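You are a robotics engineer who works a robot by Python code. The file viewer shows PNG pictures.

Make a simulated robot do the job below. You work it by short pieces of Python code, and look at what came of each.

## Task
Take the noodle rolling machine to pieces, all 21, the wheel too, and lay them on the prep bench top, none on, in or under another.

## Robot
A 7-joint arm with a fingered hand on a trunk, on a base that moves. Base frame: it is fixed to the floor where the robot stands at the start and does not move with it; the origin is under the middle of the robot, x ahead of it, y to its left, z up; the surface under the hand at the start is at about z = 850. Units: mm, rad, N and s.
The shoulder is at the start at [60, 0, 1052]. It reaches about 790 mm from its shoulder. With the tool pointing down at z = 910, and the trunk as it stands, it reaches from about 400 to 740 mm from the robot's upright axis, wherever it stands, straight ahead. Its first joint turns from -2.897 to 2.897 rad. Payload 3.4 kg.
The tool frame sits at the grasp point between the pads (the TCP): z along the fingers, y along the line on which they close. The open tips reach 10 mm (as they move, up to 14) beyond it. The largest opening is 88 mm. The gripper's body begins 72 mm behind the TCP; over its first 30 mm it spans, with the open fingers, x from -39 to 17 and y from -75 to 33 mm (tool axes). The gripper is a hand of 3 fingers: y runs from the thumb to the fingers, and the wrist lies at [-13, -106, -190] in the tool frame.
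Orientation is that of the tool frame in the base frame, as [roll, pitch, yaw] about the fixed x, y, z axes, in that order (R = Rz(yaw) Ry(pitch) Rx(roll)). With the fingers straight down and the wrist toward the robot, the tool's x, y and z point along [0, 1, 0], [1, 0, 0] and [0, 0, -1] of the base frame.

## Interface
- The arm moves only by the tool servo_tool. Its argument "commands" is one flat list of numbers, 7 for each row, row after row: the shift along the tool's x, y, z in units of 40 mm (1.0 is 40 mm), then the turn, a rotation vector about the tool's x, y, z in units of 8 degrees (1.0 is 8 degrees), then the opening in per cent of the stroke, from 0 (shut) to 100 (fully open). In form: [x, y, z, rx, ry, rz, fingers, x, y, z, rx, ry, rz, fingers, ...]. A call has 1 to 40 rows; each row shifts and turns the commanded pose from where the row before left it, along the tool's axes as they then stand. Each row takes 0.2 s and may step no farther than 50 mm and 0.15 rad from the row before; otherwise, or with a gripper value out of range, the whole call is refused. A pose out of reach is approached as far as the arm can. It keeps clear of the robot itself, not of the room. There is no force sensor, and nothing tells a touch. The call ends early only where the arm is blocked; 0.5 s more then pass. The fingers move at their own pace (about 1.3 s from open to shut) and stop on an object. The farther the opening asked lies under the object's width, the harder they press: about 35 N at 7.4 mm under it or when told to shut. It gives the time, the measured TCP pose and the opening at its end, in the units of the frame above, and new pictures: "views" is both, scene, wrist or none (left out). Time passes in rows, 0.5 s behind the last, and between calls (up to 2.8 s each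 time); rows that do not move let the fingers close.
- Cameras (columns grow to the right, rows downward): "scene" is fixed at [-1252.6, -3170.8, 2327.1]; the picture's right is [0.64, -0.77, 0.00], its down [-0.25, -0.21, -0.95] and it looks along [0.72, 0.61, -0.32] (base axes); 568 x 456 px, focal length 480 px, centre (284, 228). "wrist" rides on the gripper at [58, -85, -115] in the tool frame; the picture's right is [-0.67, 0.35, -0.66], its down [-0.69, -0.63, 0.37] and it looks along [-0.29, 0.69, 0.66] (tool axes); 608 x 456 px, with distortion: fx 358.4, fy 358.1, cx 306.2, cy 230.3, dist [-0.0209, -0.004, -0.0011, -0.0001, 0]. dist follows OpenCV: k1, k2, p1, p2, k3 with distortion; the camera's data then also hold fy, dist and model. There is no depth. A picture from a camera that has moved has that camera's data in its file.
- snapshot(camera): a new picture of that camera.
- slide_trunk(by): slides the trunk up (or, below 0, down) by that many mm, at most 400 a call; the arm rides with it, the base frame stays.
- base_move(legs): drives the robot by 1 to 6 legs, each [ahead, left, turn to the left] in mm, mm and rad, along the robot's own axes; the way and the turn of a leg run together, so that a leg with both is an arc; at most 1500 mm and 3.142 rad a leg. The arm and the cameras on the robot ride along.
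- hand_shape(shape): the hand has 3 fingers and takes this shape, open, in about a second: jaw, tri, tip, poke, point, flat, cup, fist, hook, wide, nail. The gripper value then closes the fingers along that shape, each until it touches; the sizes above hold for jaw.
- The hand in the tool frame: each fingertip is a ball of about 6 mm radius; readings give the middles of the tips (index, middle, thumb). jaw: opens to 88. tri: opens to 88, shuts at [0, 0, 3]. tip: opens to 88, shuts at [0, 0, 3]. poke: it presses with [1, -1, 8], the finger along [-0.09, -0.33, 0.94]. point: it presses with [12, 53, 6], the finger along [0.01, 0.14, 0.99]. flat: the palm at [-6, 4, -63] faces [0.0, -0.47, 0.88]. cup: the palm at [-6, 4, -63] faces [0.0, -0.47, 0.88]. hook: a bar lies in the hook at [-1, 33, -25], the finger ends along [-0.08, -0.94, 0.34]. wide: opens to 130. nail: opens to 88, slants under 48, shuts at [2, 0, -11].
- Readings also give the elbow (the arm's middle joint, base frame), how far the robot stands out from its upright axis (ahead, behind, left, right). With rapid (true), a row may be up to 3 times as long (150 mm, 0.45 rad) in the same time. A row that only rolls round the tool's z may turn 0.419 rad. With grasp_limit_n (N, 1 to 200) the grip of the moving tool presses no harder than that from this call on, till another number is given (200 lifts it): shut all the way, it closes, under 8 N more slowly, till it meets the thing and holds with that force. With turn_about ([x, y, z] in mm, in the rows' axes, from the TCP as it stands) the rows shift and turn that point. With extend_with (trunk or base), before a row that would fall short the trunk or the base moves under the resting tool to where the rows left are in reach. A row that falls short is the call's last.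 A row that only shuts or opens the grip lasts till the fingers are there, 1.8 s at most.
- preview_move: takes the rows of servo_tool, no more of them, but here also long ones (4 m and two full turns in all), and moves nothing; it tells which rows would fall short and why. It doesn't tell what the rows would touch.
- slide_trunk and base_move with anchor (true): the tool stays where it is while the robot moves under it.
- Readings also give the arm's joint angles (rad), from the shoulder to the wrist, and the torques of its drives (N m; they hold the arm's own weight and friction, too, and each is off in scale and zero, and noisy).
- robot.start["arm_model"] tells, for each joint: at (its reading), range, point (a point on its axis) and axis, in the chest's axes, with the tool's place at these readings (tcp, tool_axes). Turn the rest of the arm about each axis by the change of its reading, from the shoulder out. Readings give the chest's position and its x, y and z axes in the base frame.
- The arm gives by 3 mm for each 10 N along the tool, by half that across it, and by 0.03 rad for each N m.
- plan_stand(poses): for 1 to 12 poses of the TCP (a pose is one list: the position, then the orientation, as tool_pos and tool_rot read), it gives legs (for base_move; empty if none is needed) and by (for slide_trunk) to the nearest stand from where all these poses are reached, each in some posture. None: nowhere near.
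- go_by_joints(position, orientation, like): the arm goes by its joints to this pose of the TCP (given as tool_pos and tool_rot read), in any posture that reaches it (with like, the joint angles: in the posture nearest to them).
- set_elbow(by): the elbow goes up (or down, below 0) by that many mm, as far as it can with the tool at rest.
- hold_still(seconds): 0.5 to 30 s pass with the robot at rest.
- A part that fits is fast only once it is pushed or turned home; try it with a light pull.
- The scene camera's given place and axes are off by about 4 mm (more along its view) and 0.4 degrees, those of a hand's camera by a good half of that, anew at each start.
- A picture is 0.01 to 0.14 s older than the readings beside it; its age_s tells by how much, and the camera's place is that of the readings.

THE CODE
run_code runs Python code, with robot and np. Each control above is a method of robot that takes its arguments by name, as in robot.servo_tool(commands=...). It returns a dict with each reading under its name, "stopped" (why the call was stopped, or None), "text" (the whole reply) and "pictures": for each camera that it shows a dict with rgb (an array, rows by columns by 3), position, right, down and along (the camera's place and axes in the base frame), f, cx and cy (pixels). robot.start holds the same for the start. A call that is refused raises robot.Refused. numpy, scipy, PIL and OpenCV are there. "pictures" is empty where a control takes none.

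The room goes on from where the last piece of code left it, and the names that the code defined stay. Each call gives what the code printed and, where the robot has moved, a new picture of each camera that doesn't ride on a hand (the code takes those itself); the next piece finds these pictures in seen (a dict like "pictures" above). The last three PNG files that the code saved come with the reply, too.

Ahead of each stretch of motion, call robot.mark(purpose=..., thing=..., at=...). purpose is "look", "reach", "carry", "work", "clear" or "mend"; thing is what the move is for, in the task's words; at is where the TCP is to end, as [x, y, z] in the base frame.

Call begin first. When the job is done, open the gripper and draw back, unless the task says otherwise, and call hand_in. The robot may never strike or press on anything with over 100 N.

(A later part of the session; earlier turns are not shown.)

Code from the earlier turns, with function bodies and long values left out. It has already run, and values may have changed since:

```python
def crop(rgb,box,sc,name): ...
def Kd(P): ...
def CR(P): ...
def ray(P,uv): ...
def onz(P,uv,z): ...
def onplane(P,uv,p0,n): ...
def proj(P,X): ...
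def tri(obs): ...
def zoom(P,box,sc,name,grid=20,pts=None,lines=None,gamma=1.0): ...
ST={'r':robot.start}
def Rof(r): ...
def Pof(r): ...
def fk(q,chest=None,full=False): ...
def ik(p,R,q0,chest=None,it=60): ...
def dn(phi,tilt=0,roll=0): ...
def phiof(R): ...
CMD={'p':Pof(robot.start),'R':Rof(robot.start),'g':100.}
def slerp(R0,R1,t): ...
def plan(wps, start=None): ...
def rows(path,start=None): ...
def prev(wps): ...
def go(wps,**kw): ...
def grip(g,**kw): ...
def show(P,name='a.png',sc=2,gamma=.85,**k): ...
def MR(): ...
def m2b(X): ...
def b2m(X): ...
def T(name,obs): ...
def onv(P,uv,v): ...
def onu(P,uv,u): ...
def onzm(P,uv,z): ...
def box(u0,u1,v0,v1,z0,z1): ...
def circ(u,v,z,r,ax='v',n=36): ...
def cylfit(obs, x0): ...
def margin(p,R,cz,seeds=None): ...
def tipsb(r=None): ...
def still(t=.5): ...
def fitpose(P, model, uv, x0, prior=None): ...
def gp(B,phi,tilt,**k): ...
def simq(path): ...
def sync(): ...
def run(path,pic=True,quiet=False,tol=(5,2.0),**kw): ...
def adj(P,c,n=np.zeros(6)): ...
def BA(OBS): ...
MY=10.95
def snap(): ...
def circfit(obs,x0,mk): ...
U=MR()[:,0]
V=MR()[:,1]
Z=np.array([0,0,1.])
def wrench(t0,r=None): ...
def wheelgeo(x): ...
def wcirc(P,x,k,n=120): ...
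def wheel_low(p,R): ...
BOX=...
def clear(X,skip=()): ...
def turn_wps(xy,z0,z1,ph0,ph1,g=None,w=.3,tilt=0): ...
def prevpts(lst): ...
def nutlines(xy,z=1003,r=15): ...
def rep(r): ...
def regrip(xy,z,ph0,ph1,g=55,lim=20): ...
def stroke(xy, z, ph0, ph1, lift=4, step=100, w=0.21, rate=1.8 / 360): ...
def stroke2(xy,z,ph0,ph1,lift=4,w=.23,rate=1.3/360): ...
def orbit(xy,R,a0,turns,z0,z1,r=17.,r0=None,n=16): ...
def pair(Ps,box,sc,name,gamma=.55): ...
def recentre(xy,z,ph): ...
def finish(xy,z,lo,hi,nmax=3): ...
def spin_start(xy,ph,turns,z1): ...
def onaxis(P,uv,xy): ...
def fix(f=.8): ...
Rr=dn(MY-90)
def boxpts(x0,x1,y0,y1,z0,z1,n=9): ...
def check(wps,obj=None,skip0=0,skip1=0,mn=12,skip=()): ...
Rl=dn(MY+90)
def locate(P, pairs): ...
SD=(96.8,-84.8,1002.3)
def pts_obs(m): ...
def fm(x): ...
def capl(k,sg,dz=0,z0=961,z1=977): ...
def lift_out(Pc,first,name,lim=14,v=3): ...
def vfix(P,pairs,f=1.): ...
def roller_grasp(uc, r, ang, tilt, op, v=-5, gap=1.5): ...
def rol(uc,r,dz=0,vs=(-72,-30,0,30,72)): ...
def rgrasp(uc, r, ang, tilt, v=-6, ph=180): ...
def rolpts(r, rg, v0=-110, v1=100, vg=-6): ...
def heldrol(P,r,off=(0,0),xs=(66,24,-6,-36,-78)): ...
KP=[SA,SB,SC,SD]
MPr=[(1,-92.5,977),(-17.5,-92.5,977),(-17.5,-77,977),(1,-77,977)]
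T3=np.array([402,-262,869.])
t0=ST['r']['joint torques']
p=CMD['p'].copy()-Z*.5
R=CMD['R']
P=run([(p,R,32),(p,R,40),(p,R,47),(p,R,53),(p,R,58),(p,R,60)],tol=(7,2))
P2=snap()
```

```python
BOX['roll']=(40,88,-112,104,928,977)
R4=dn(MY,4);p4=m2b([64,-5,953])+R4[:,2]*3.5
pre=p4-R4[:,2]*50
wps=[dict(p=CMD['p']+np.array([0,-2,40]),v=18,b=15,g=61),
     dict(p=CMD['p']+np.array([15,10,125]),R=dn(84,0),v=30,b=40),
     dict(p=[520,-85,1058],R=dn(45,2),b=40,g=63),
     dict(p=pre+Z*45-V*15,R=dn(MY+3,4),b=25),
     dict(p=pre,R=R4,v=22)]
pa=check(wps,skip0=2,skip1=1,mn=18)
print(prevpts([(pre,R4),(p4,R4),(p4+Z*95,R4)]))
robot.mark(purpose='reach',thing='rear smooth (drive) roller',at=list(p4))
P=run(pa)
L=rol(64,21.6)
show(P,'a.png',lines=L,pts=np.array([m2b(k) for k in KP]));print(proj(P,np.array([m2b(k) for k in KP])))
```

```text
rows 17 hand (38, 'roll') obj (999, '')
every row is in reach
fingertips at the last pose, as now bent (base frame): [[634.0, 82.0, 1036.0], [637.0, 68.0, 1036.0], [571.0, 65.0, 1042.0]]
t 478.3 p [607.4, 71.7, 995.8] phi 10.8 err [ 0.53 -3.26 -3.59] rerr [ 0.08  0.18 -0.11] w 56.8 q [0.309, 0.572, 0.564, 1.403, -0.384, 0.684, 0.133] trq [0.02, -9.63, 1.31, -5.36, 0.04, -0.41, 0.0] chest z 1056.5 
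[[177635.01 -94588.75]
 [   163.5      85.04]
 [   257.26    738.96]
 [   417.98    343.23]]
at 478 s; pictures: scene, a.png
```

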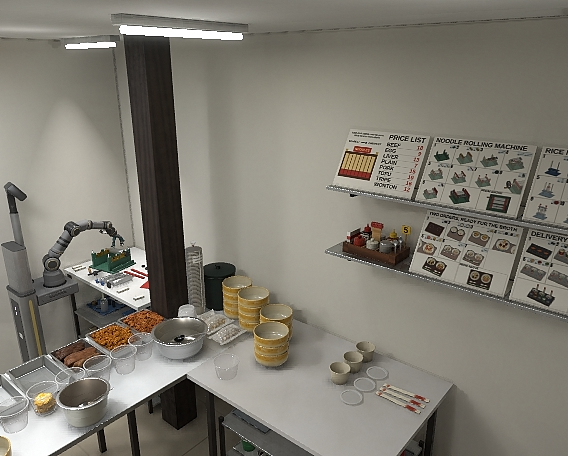

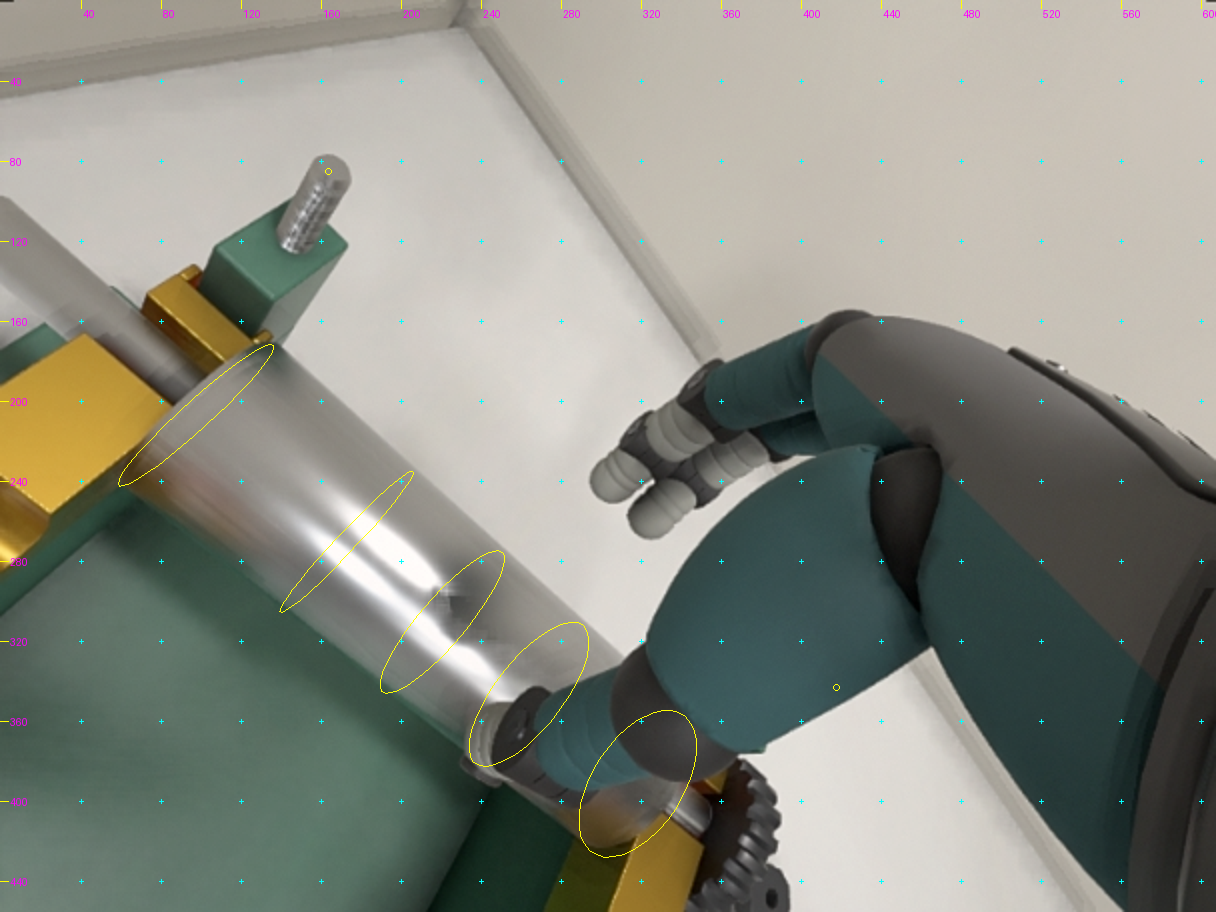

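```python
fix(.9)
go([dict(p=p4,R=R4,g=63,v=12)],pic=False)
t0=ST['r']['joint torques']
grip(0,grasp_limit_n=34,pic=False,quiet=True);print('w',ST['r']['width'],ST['r']['fingertips'],b2m(tipsb()),wrench(t0)@MR())
Pg=snap();XS=(77,35,5,-25,-67);show(Pg,'a.png',lines=heldrol(Pg,21.6,off=(0,-3.5),xs=XS))
assert 25<ST['r']['width']<45
robot.mark(purpose='work',thing='rear smooth (drive) roller: lift it out of its bearings',at=list(p4+Z*11))
P=go([dict(p=p4+Z*11,v=3.5)],tol=(9,3));print(ST['r']['width'],ST['r']['fingertips'],wrench(t0)@MR())
show(P,'b.png',lines=heldrol(P,21.6,off=(0,-3.5),xs=XS))
```

```text
t 479.7 p [603.5, 75.4, 951.8] phi 10.8 err [0.06 1.1  2.29] rerr [ 0.08  0.18 -0.11] w 56.8 q [0.304, 0.618, 0.548, 1.496, -0.459, 0.559, 0.202] trq [-0.43, -9.37, 0.99, -5.38, -0.06, -0.37, 0.04] chest z 1056.4 
w 29.6 [[1.3, 25.0, 2.9], [-9.7, 25.5, 2.3], [-0.6, -24.4, 3.1]] [[ 88.59  -3.17 943.33]
 [ 89.19 -14.17 943.84]
 [ 39.32  -5.34 946.85]] [ 0.23 -2.35  3.86]
t 483.2 p [605.1, 75.1, 957.8] phi 11.3 err [ 1.66  0.8  -2.71] rerr [0.16 0.37 0.29] w 28.8 q [0.314, 0.611, 0.562, 1.482, -0.447, 0.581, 0.183] trq [1.38, -14.59, 1.48, -9.61, -0.18, -1.41, 0.09] chest z 1056.4 
28.8 [[0.3, 24.2, 3.2], [-11.5, 24.6, 3.6], [-0.6, -24.4, 3.1]] [ 0.76 -2.24 10.33]
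at 483 s; pictures: scene, a.png, b.png
```

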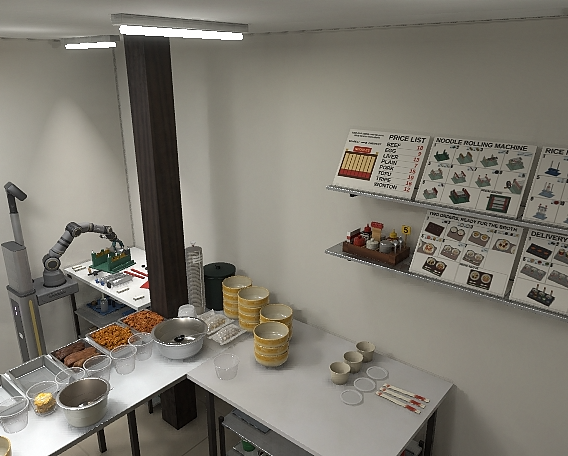

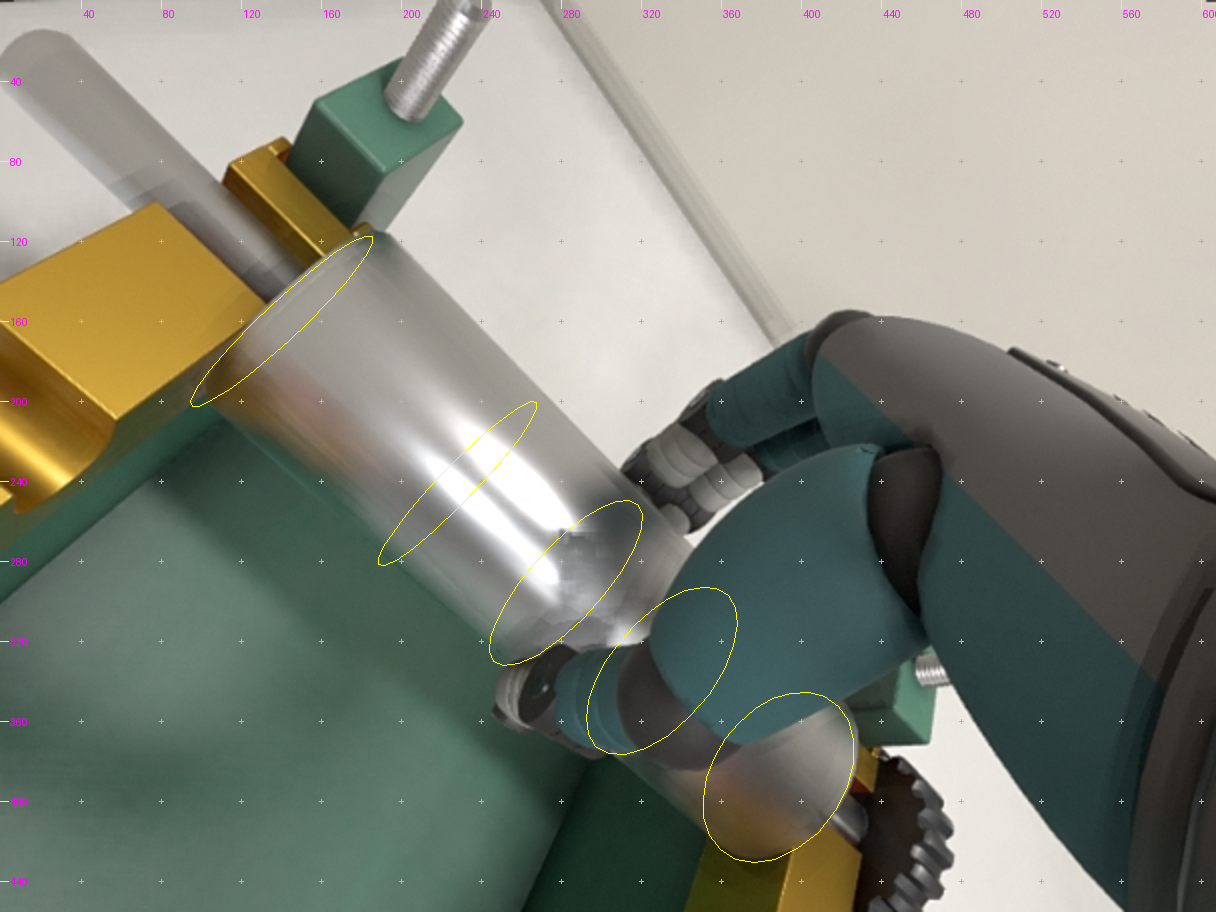

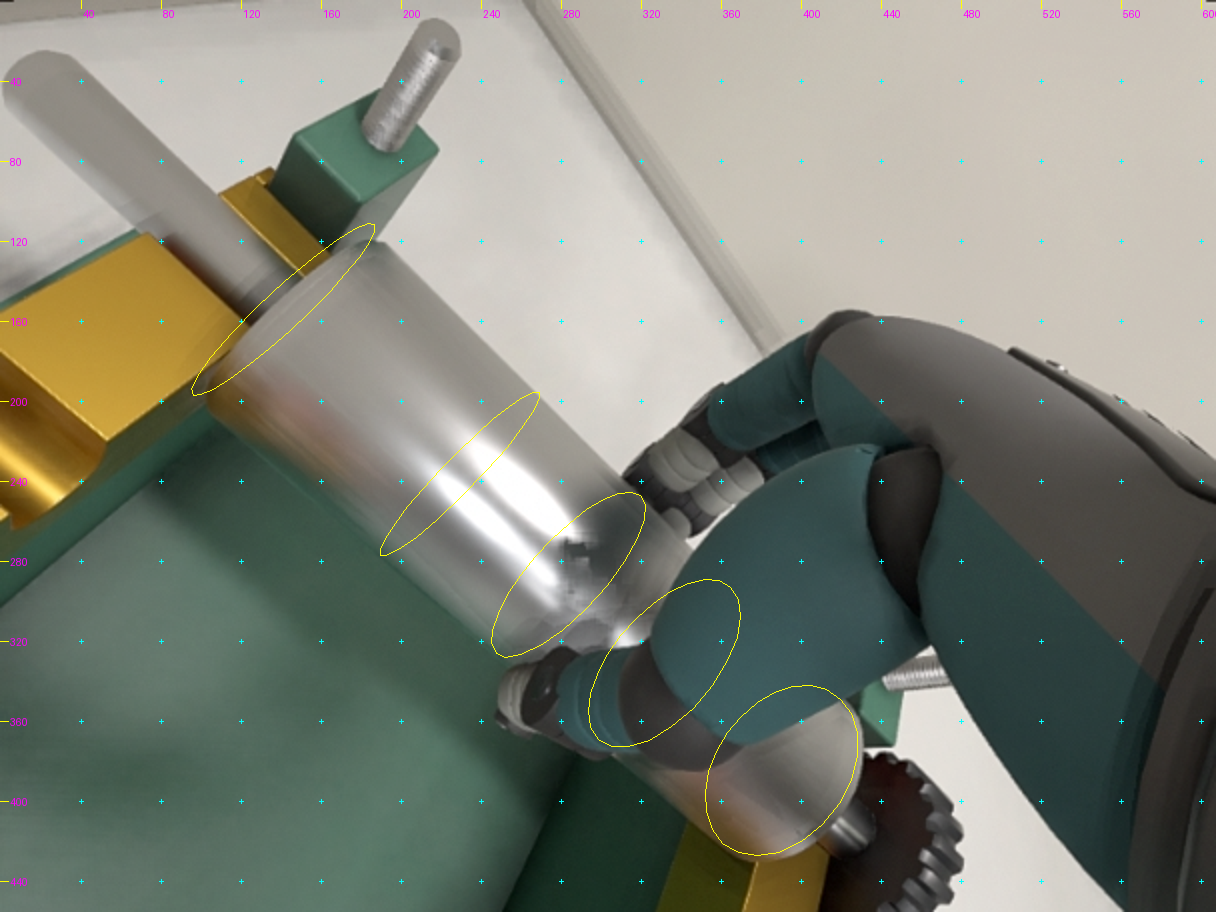

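```python
OB4=rolpts(21.6,24,v1=128,vg=-5)*np.array([-1,1,1])+np.array([0,0,-4])
T4=np.array([419,-339,869.]);RT=dn(-95,7)
wps=[dict(p=p4+Z*102,v=15,b=28),
     dict(p=[520,-150,1056],R=dn(-40,6),v=34,w=.11,b=45),
     dict(p=T4+Z*125,R=dn(-92,7),v=34,w=.11,b=45),
     dict(p=T4+Z*52,R=RT,v=22)]
pa=check(wps,OB4,skip0=4,mn=16,skip=('roll','shaft'))
print(prevpts([(T4+Z*125,dn(-92,7)),(T4,RT)]))
robot.mark(purpose='carry',thing='rear smooth (drive) roller',at=list(T4))
P=run(pa,tol=(7,2));print(ST['r']['fingertips'])
Pt=dict(P);Pt['tp']=T4;Pt['tR']=RT
def foot(c,ax,l0,l1,r,z=850): 
    ax=np.array([ax[0],ax[1],0.]);n=np.cross(Z,ax);c=np.array([c[0],c[1],z]);return np.array([c+ax*l0+n*r,c+ax*l1+n*r,c+ax*l1-n*r,c+ax*l0-n*r,c+ax*l0+n*r])
FL=[foot(T4,RT[:,0],-67,77,21.6),foot(T4,RT[:,0],-105,-93,24),foot(T4,RT[:,0],77,133,7)]
show(P,'a.png',lines=FL)
```

```text
rows 25 hand (63, 'D') obj (23, 'D')
every row is in reach
fingertips at the last pose, as now bent (base frame): [[414.0, -362.0, 863.0], [403.0, -362.0, 863.0], [418.0, -314.0, 869.0]]
t 489.5 p [417.6, -340.0, 920.9] phi -95.3 err [-1.4 -1.  -0.1] rerr [ 0.32  0.14 -0.27] w 28.5 q [0.62, 0.513, -0.014, 1.642, -0.623, 0.806, 1.429] trq [-0.53, -13.73, -1.16, -7.67, -0.8, -0.38, 0.08] chest z 1055.1 
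[[0.0, 25.3, 2.6], [-12.3, 24.9, 4.0], [-2.6, -23.9, 2.0]]
at 489 s; pictures: scene, a.png
```

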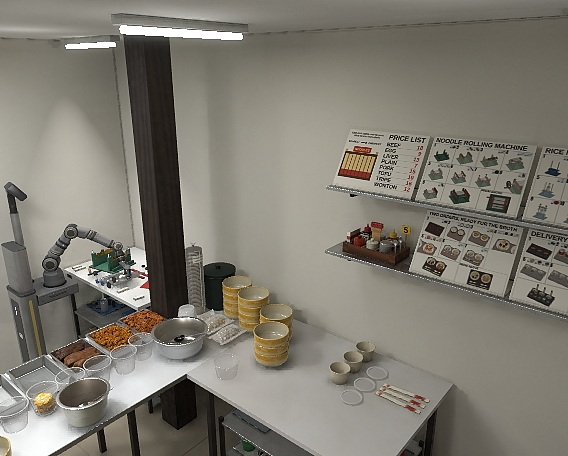

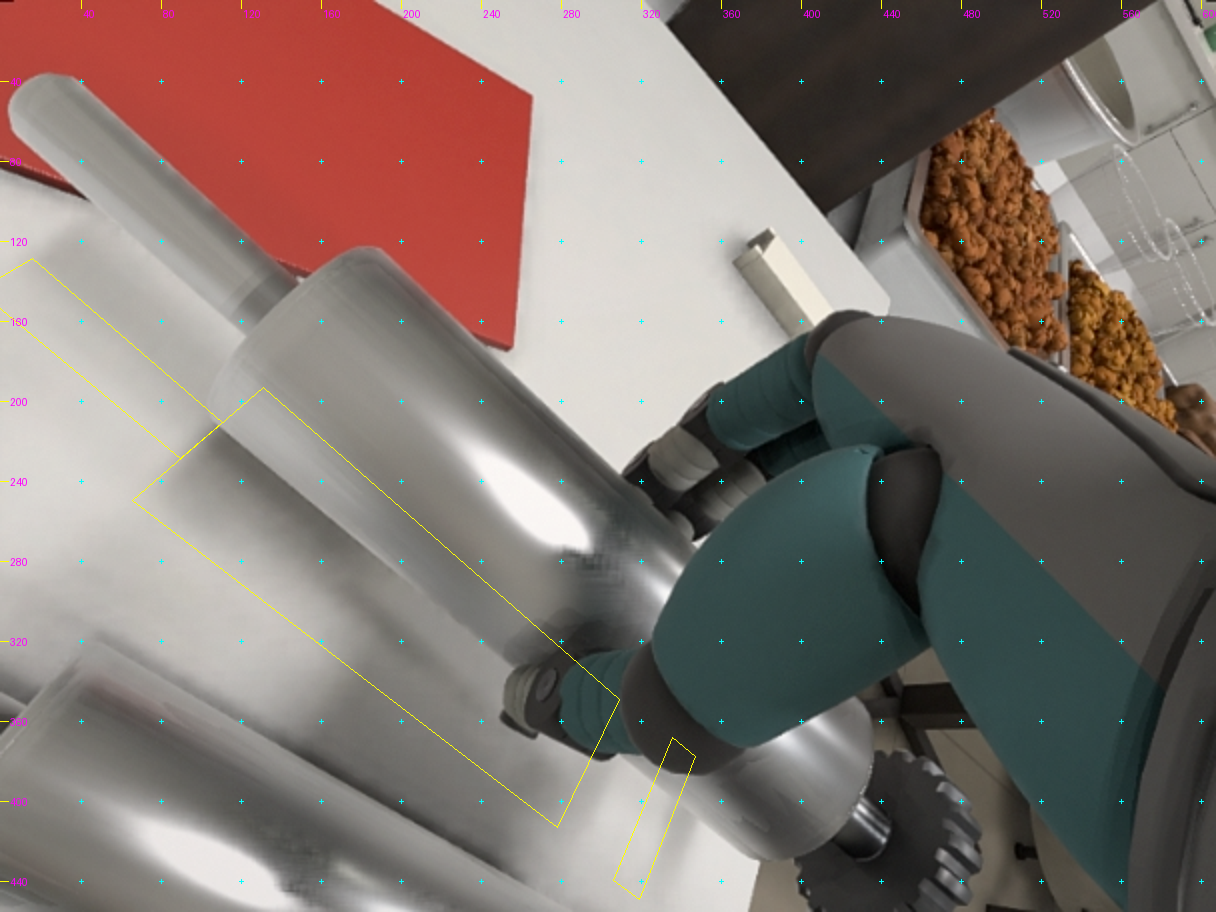

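```python
RT=dn(-96.5,7);T4=np.array([419,-338.5,869.])
go([dict(p=T4+Z*9,R=RT,v=14)],pic=False,tol=(7,2));t0=ST['r']['joint torques']
P=go([dict(p=T4,v=2.5)],tol=(7,2));print(wrench(t0),ST['r']['fingertips'])
show(P,'a.png')
```

```text
t 490.8 p [417.1, -337.8, 878.9] phi -96.6 err [-1.9  0.7  0.9] rerr [ 0.19 -0.08 -0.09] w 28.5 q [0.583, 0.597, -0.054, 1.667, -0.661, 0.723, 1.532] trq [0.0, -13.96, -1.5, -7.21, -0.7, -0.24, 0.11] chest z 1055.1 
t 492.2 p [416.0, -338.6, 870.2] phi -96.6 err [-3.  -0.1  1.2] rerr [ 0.18 -0.14 -0.15] w 28.9 q [0.578, 0.614, -0.061, 1.669, -0.668, 0.703, 1.548] trq [0.04, -12.46, -1.43, -7.26, -0.54, -0.26, -0.04] chest z 1055.1 
[ 0.52 -0.58 -2.78] [[2.3, 24.2, 2.4], [-12.0, 25.7, 2.5], [-4.0, -23.6, 1.7]]
at 492 s; pictures: scene, a.png
```

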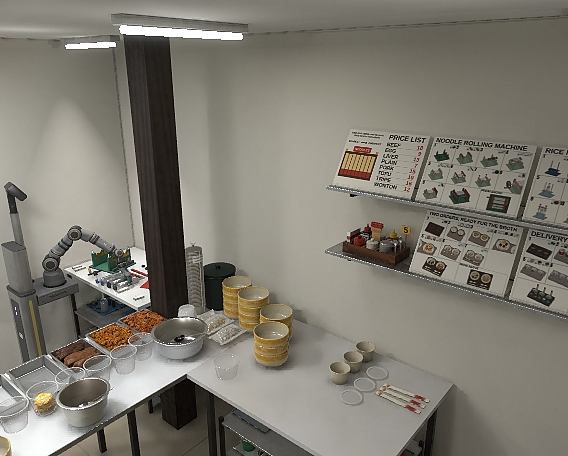

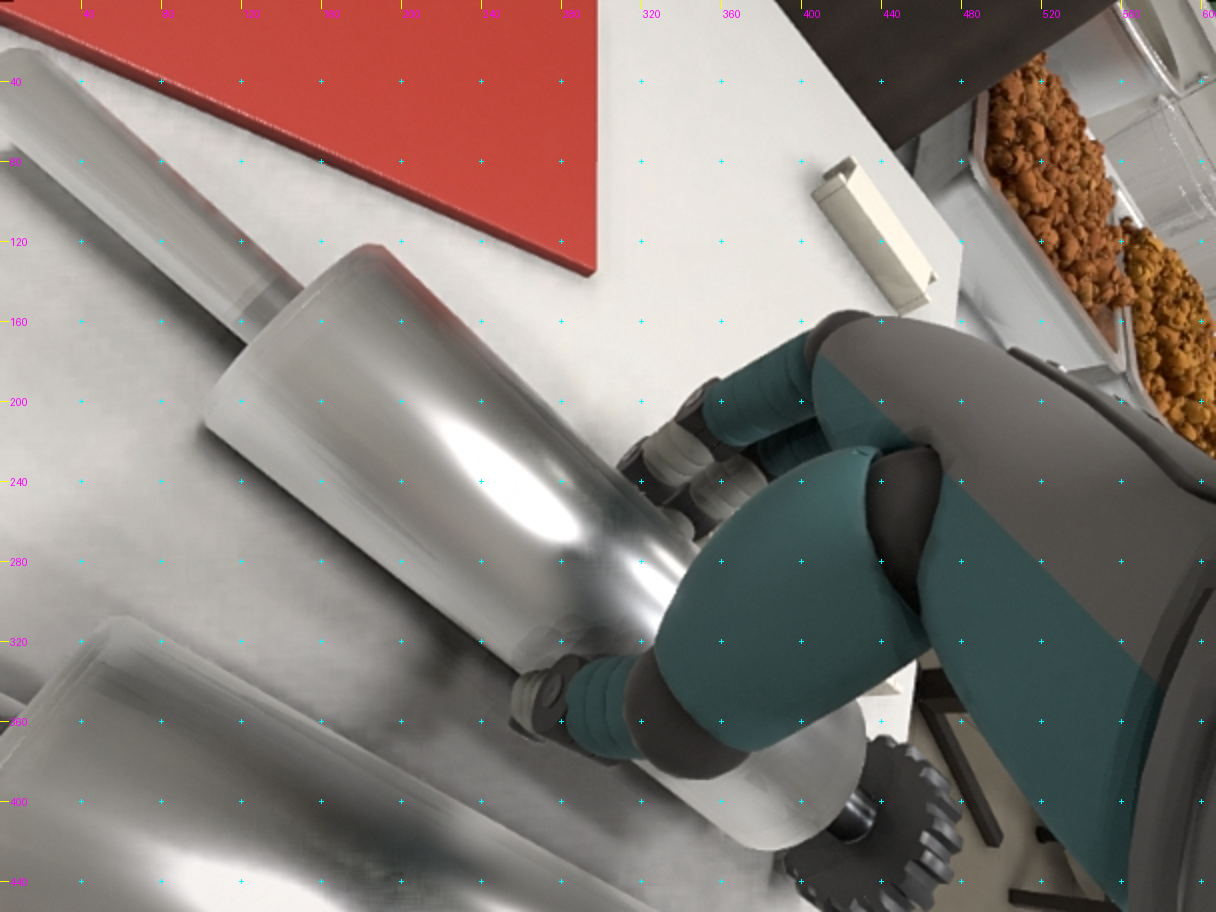

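```python
robot.mark(purpose='clear',thing='rear smooth (drive) roller',at=list(CMD['p']-Z*1.5))
p=CMD['p'].copy()-Z*1.5;R=CMD['R']
P=run([(p,R,20),(p,R,32),(p,R,40),(p,R,47),(p,R,53),(p,R,58),(p,R,60)],tol=(7,2));print(wrench(t0),ST['r']['fingertips'])
show(P,'a.png',lines=heldrol(P,21.6,off=(0,-4),xs=XS))
```

```text
t 495.1 p [416.0, -338.4, 868.3] phi -96.6 err [-3.   0.1  0.8] rerr [ 0.19 -0.08 -0.09] w 51.5 q [0.578, 0.621, -0.063, 1.665, -0.67, 0.702, 1.55] trq [0.02, -9.91, -0.89, -4.43, -0.2, -0.07, -0.01] chest z 1055.1 
[-0.31  0.67 -8.23] [[4.6, 31.8, 2.8], [-9.1, 32.1, 2.7], [-0.3, -33.1, 2.0]]
at 495 s; pictures: scene, a.png
```

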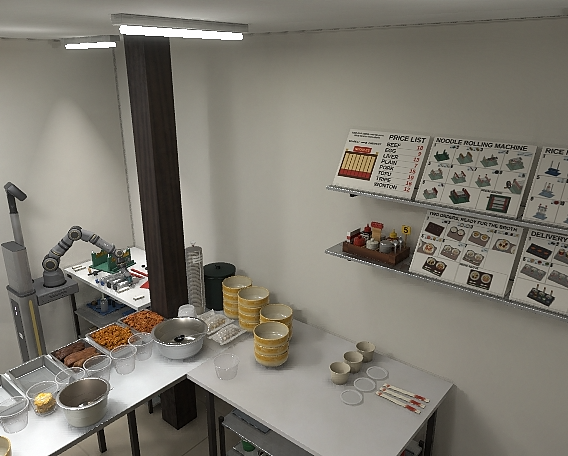

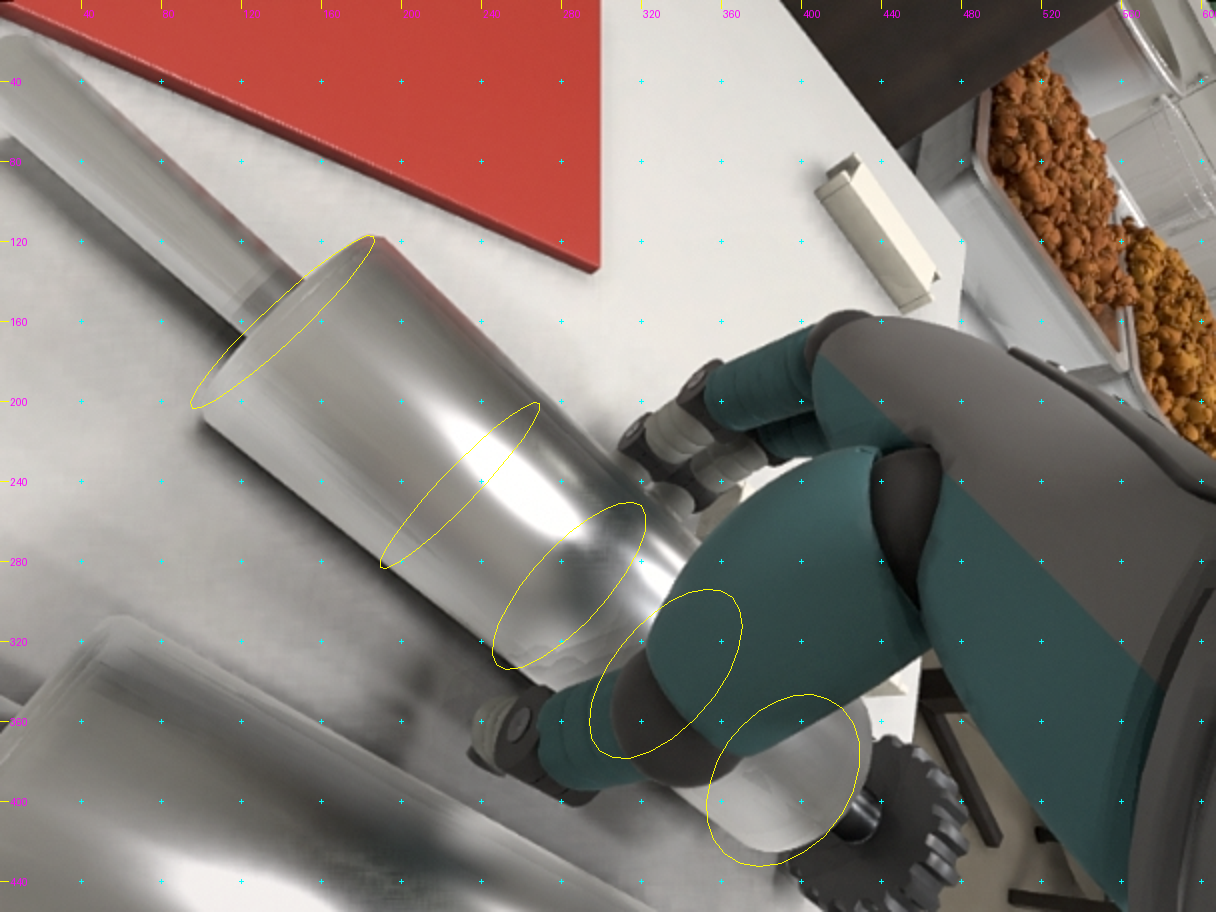

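```python
P3=snap();show(P3,'b.png',sc=1)
for k in ['roll','shaft']: BOX.pop(k,None)
print(phiof(Rr),phiof(Rl))
Rr=dn(MY-90);Rl=dn(MY+90)
def brg(k,sg,dz=0):
    u0,u1=[(-75.8,-16.2),(2.8,79.7)][k];v0,v1=sorted((sg*73.6,sg*95.7))
    top=[m2b([u,v,961+dz]) for u,v in [(u0,v0),(u1,v0),(u1,v1),(u0,v1),(u0,v0)]]
    bot=[p-Z*26 for p in top]
    return [np.array(top),np.array(bot)]
pb=m2b([42.3,-84.7,948]);pre=pb+Z*52
wps=[dict(p=CMD['p']+np.array([0,0,40]),v=18,b=15,g=61),
     dict(p=CMD['p']+np.array([20,25,125]),R=dn(-93,4),v=32,b=40,g=56),
     dict(p=pre+Z*50-V*45-U*15,R=Rr,b=35,g=44),
     dict(p=pre+Z*22,b=12,v=26),
     dict(p=pre,v=18)]
pa=check(wps,skip0=2,skip1=1,mn=18)
robot.mark(purpose='reach',thing='right rear lower bearing',at=list(pb))
P=run(pa)
show(P,'a.png',lines=brg(0,-1)+brg(1,-1),pts=np.array([m2b(k) for k in KP[2:]]));print(proj(P,np.array([m2b(k) for k in KP])))
```

```text
-79.05 100.95
rows 16 hand (38, 'Rw') obj (999, '')
t 499.4 p [596.9, -8.4, 999.8] phi -79.5 err [-0.62 -0.38 -0.2 ] rerr [-0.05  0.11 -0.41] w 38.9 q [-0.063, 0.764, 0.218, 1.03, -0.805, 1.447, 1.752] trq [0.24, -11.79, -0.42, -4.87, -0.43, -0.06, 0.01] chest z 1056.4 
[[   357.59    627.4 ]
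 [ 55177.   -54010.12]
 [   468.55    458.51]
 [   191.81    208.14]]
at 499 s; pictures: scene, b.png, a.png
```

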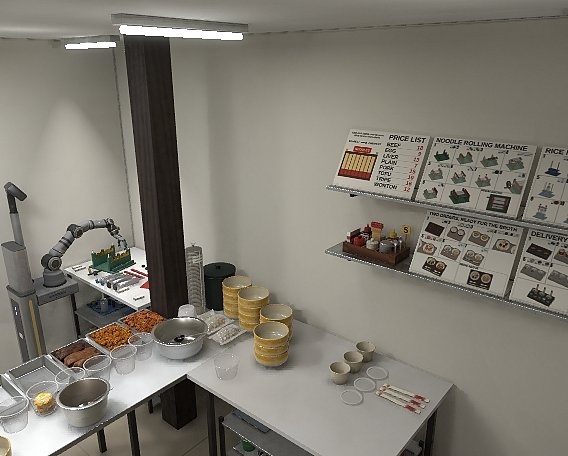

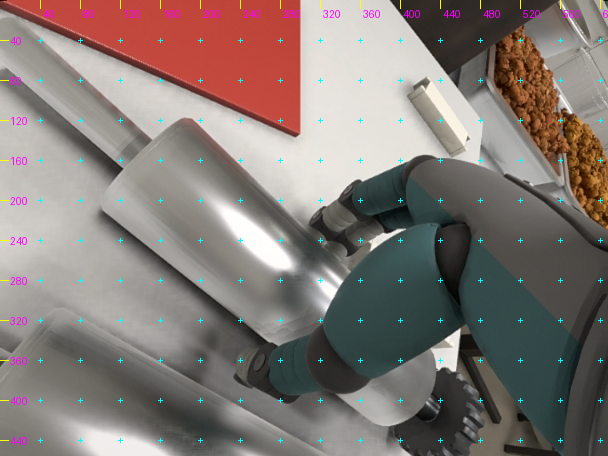

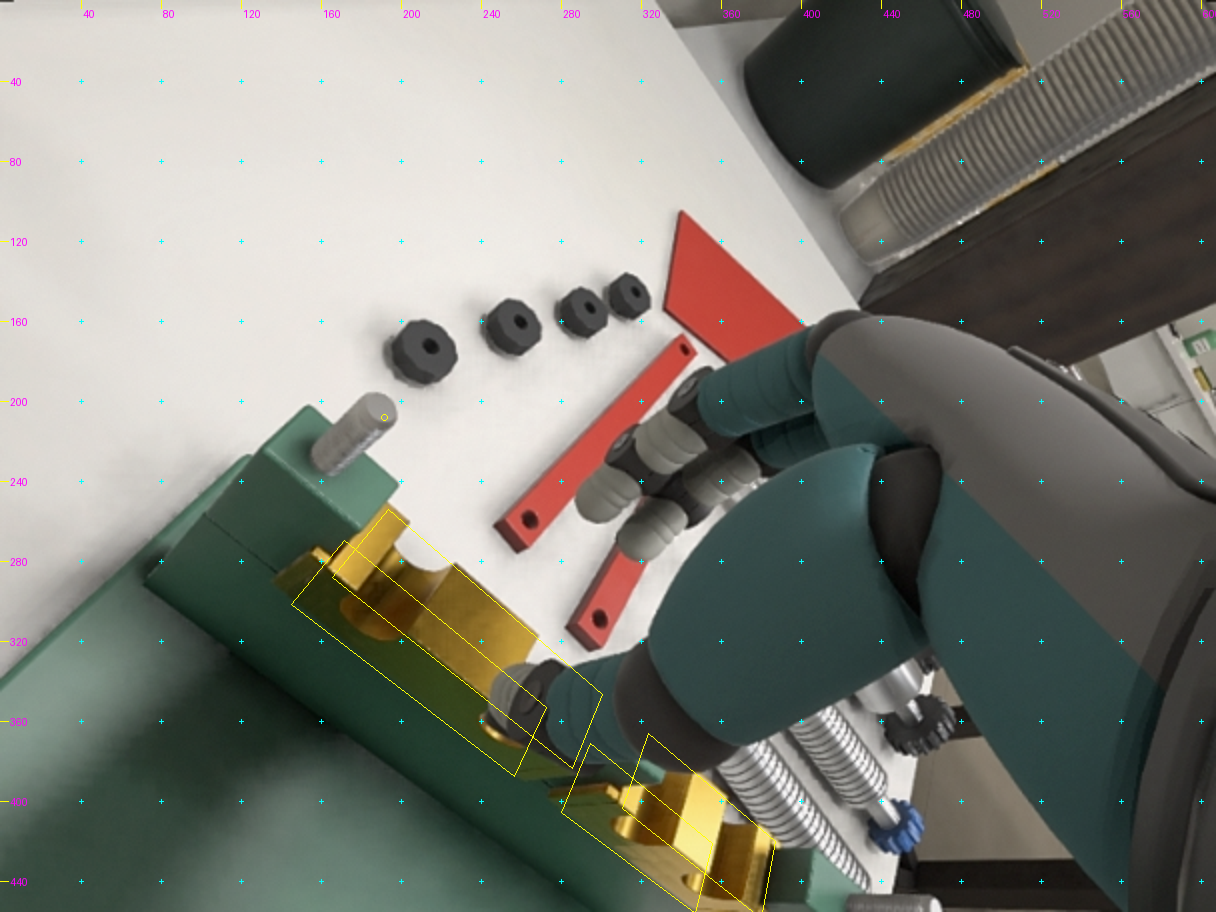

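```python
vfix(P,[(SD,(189,204.5))],f=.8)
P,F=lift_out(pb,12,'right rear lower bearing',lim=16,v=3)
show(P,'a.png',lines=brg(1,-1,12))
```

```text
vis [-1.65 -0.06 -0.14] res [0.02 0.03] true-cmd [-2.27 -0.44 -0.34]
t 501.3 p [599.4, -8.0, 947.6] phi -79.5 err [ 1.88  0.02 -0.4 ] rerr [-0.05  0.11 -0.41] w 38.9 q [-0.07, 0.815, 0.194, 1.114, -0.815, 1.342, 1.836] trq [0.03, -11.34, -0.4, -4.74, -0.41, -0.03, 0.05] chest z 1056.4 
grip w 19.2 [ 49.05 -98.99 945.    34.94 -99.89 945.13  43.96 -68.85 944.99] [-1.07  0.64  1.15]
lift w 17.5 [-0.7   0.59  4.42] [ 0.68 -0.08 -0.3 ] [[6.1, 14.1, 2.3], [-8.7, 13.7, 2.9], [-0.4, -16.2, 2.3]]
at 504 s; pictures: scene, a.png
```

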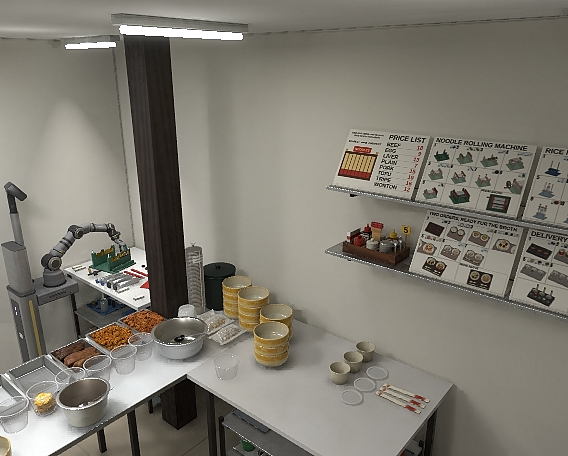

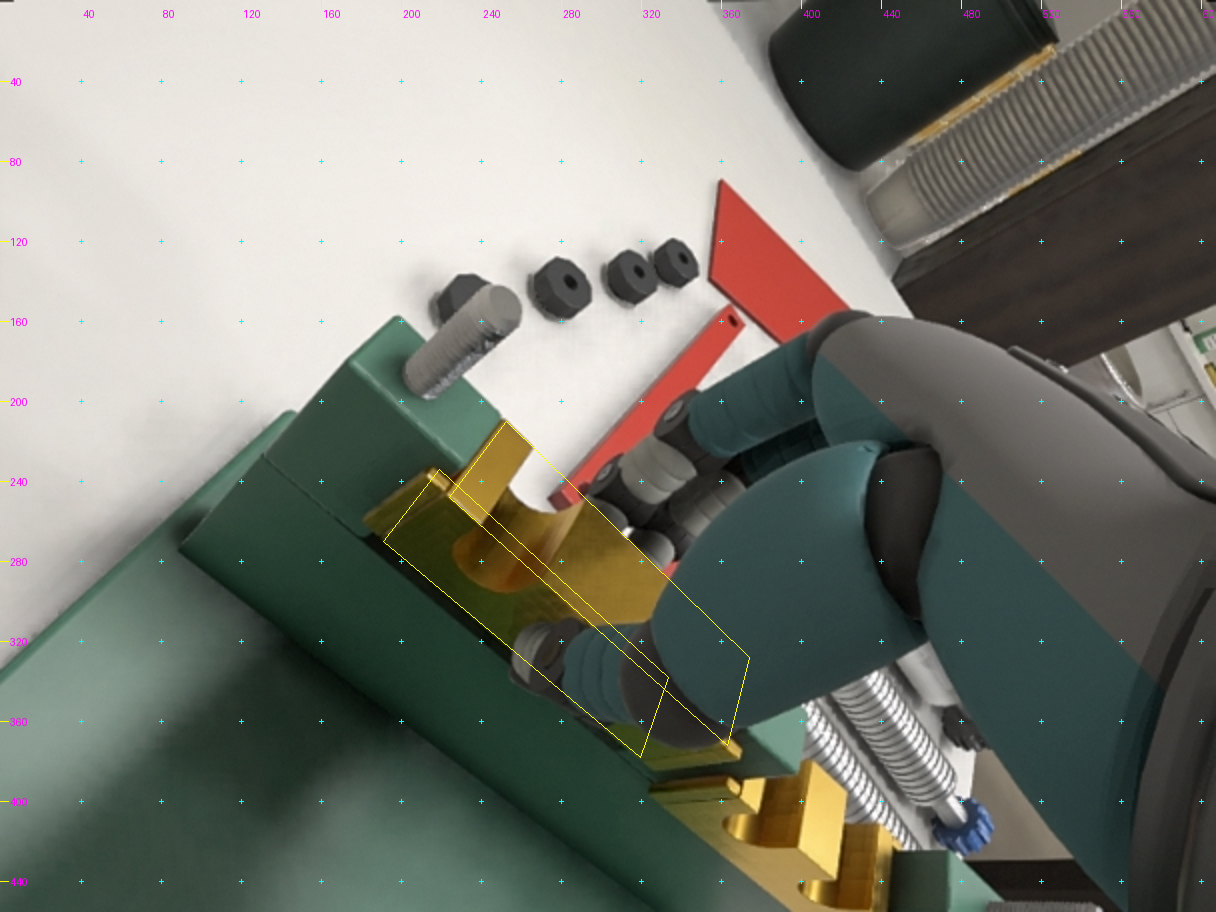

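```python
def bpts(k):
    h=[35,43.5][k];return np.array([[x,y,z] for x in np.linspace(-h,h,5)-1 for y in (-11,11) for z in (-13,13)])
t1=ST['r']['joint torques']
P=go([dict(p=pb+Z*50,v=7)],tol=(7,3));F=wrench(t1)@MR();print(F,ST['r']['width'],ST['r']['fingertips'])
show(P,'b.png',lines=brg(1,-1,50))
assert abs(F[2])<6 and ST['r']['width']>14
TB=np.array([346,-529,862.]);RT=dn(-90)
wps=[dict(p=pb+Z*78,v=18,b=14),
     dict(p=m2b([25,-170,1026]),v=34,b=50),
     dict(p=TB+Z*95,R=RT,v=40,b=50),
     dict(p=TB+Z*7,v=20)]
pa=check(wps,bpts(1),skip0=2,mn=10)
robot.mark(purpose='carry',thing='right rear lower bearing',at=list(TB))
P=run(pa,tol=(7,2));print(ST['r']['fingertips'])
def heldb(P,k,x0=-1,z0=-13,z1=13):
    h=[29.8,38.5][k];return [P['tp']+np.array([[x0+a*h,b*11,z] for a,b in [(-1,-1),(1,-1),(1,1),(-1,1),(-1,-1)]])@P['tR'].T for z in (z0,z1)]
show(P,'a.png',lines=heldb(P,1))
```

```text
t 505.8 p [599.3, -9.1, 998.2] phi -79.5 err [ 1.78 -1.08  0.2 ] rerr [-0.05  0.11 -0.41] w 17.1 q [-0.075, 0.77, 0.195, 1.023, -0.791, 1.44, 1.747] trq [-0.04, -13.03, -0.37, -6.46, -0.79, 0.08, 0.02] chest z 1056.4 
[ 0.67 -0.5  -0.57] 17.1 [[6.1, 14.1, 2.3], [-9.3, 15.4, 2.3], [-0.4, -16.2, 2.3]]
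rows 21 hand (50, 'Rw') obj (43, 'D')
t 511.4 p [343.8, -527.5, 869.3] phi -89.9 err [-2.2  1.5  0.3] rerr [-0.03  0.29  0.06] w 17.3 q [0.958, 0.871, -0.061, 1.269, -0.62, 0.532, 1.051] trq [-0.44, -13.99, -1.46, -6.06, -0.3, -0.5, 0.08] chest z 1057.3 
[[6.1, 14.1, 2.3], [-9.3, 15.4, 2.3], [-0.4, -16.2, 2.3]]
at 511 s; pictures: scene, b.png, a.png
```

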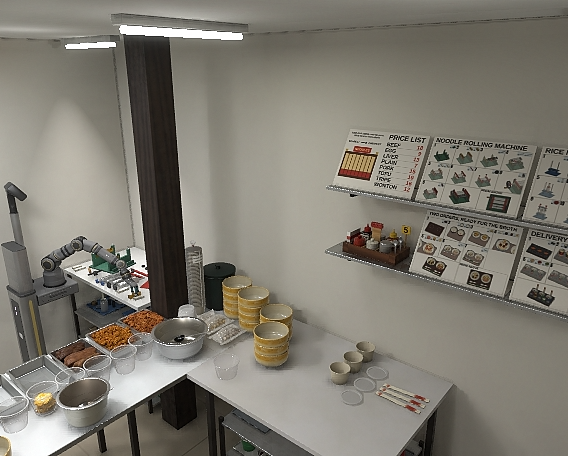

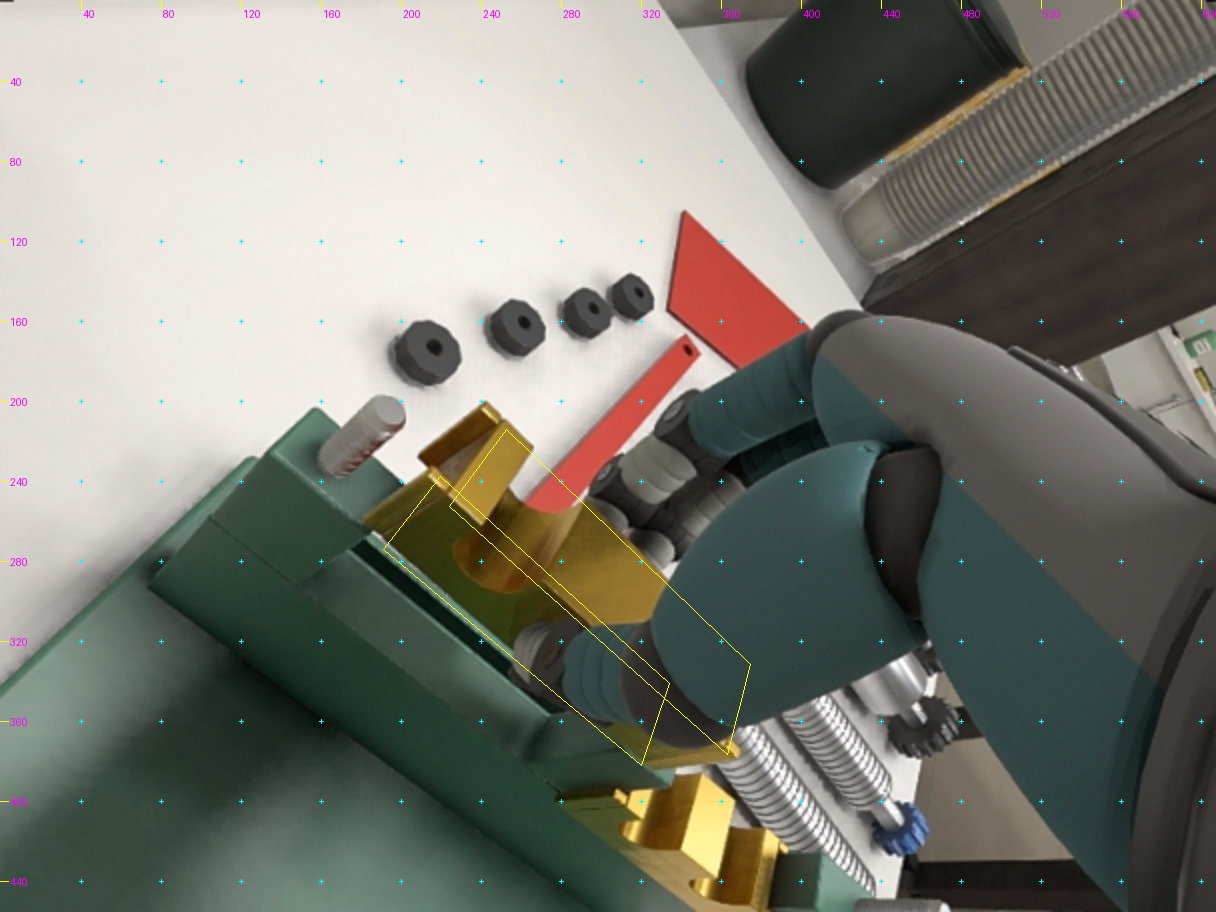

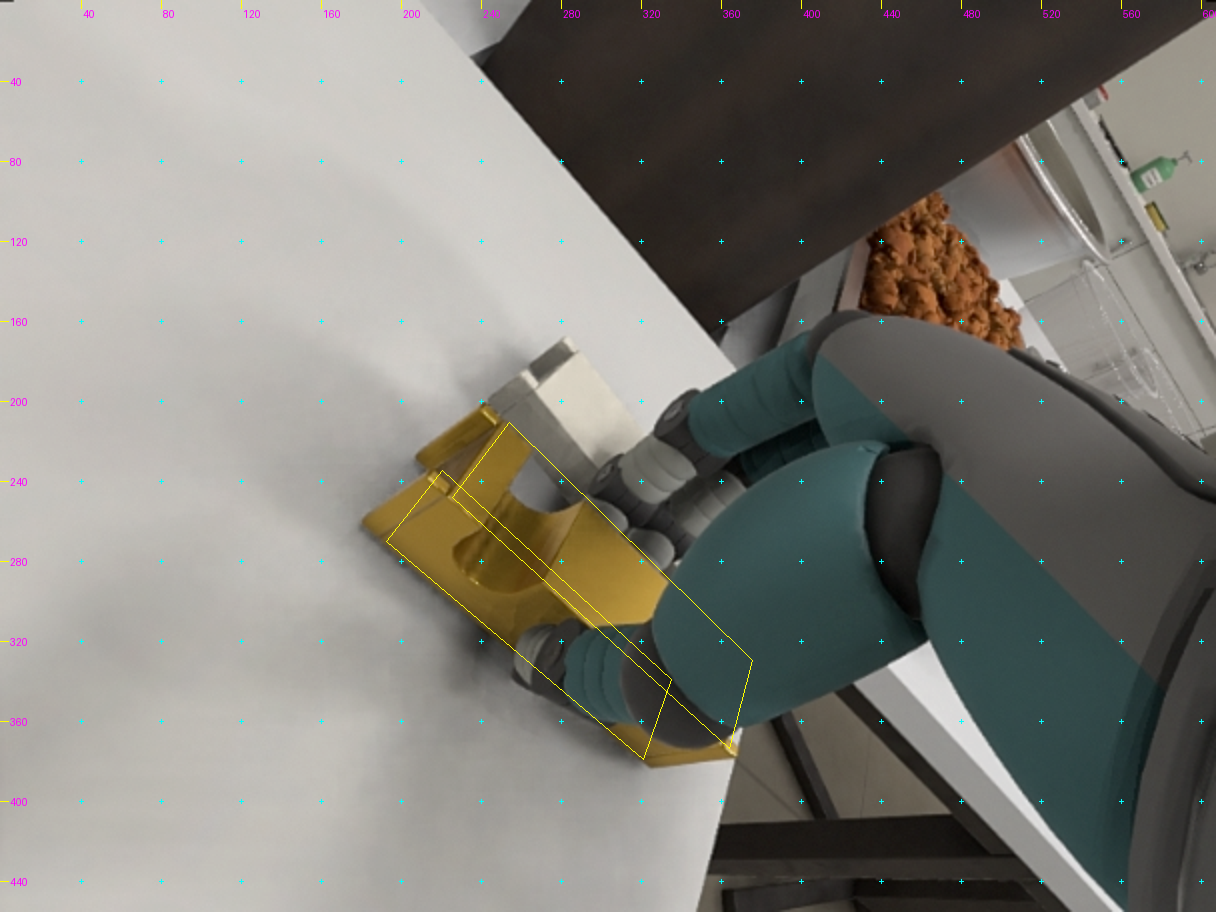

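```python
print(onz(P,(265,194),866),onz(P,(280,168),866))
t0=ST['r']['joint torques']
P=go([dict(p=TB,v=2.5)],tol=(7,2));F=wrench(t0);print(F)
robot.mark(purpose='clear',thing='right rear lower bearing',at=list(TB+Z*40))
p=CMD['p'].copy();R=CMD['R']
P=run([(p,R,22),(p,R,31),(p,R,38)],tol=(7,2));print(wrench(t0))
show(P,'b.png',lines=heldb(P,1))
```

```text
[ 378.68 -565.99  866.  ] [ 380.69 -587.38  866.  ]
t 512.3 p [345.4, -526.5, 866.7] phi -90.0 err [-0.6  2.5  4.7] rerr [-0.32  0.29  0.  ] w 17.8 q [0.953, 0.881, -0.066, 1.265, -0.621, 0.525, 1.058] trq [-0.03, -9.8, -1.37, -4.06, -0.17, -0.3, 0.05] chest z 1057.1 
[ 0.44 -2.29 -7.6 ]
t 513.9 p [343.5, -527.8, 863.5] phi -90.1 err [-2.5  1.2  1.5] rerr [ 0.03  0.29 -0.11] w 31.8 q [0.953, 0.887, -0.068, 1.265, -0.621, 0.524, 1.059] trq [0.08, -11.9, -1.06, -4.96, -0.15, -0.27, 0.02] chest z 1057.0 
[-0.16 -0.28 -3.52]
at 514 s; pictures: scene, b.png
```

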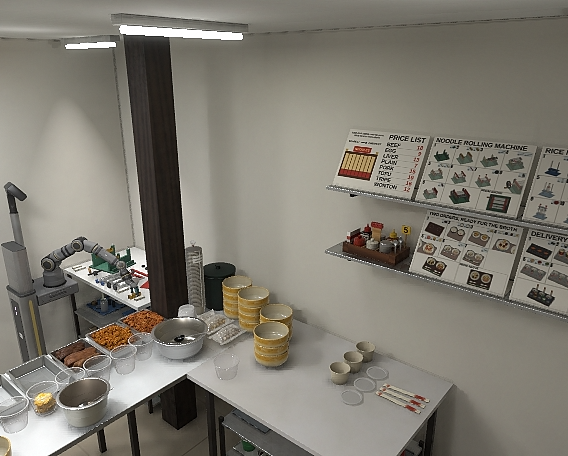

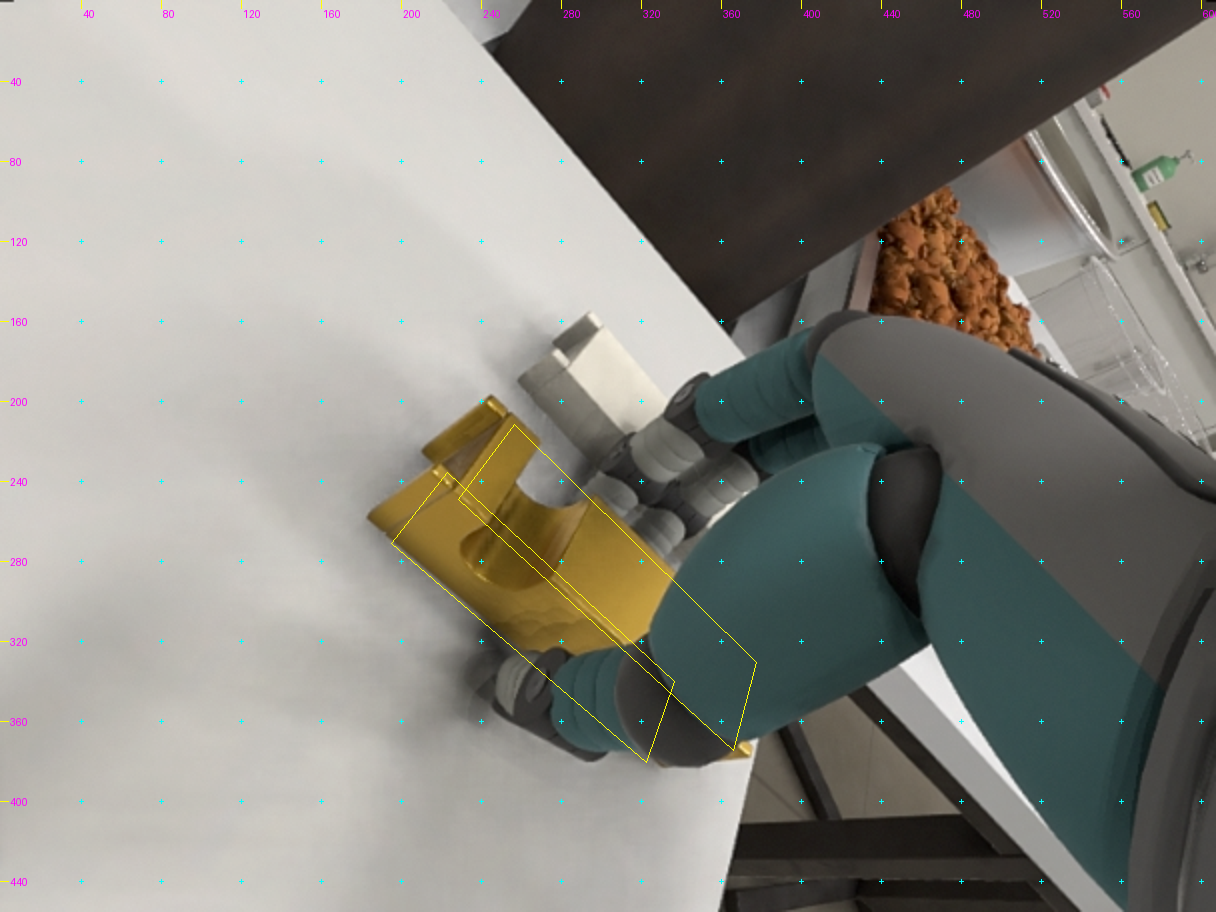

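```python
pb=m2b([-45,-84.7,947.5]);pre=pb+Z*52
wps=[dict(p=CMD['p']+np.array([0,0,40]),v=20,b=15,g=39),
     dict(p=CMD['p']+np.array([12,45,115]),v=34,b=45,g=42),
     dict(p=pre+Z*48-V*60-U*10,R=Rr,v=42,b=40,g=44),
     dict(p=pre+Z*24,b=12,v=26),
     dict(p=pre,v=18)]
pa=check(wps,skip0=2,skip1=1,mn=16)
robot.mark(purpose='reach',thing='right front lower bearing',at=list(pb))
P=run(pa)
show(P,'a.png',lines=brg(0,-1),pts=np.array([m2b(k) for k in KP[2:]+MPr]));print(proj(P,np.array([m2b(k) for k in KP[2:]+MPr])))
```

```text
rows 19 hand (37, 'Rw') obj (999, '')
t 518.3 p [513.4, -22.5, 1000.1] phi -79.4 err [1.59 2.11 0.6 ] rerr [ 0.02  0.06 -0.35] w 37.8 q [0.068, 0.403, 0.311, 1.599, -0.803, 1.299, 1.892] trq [0.1, -8.17, -0.05, -5.26, -0.37, 0.04, -0.03] chest z 1056.8 
[[372.13 368.02]
 [-13.99  12.01]
 [194.54 233.63]
 [225.38 261.04]
 [207.35 286.11]
 [173.67 257.62]]
at 518 s; pictures: scene, a.png
```

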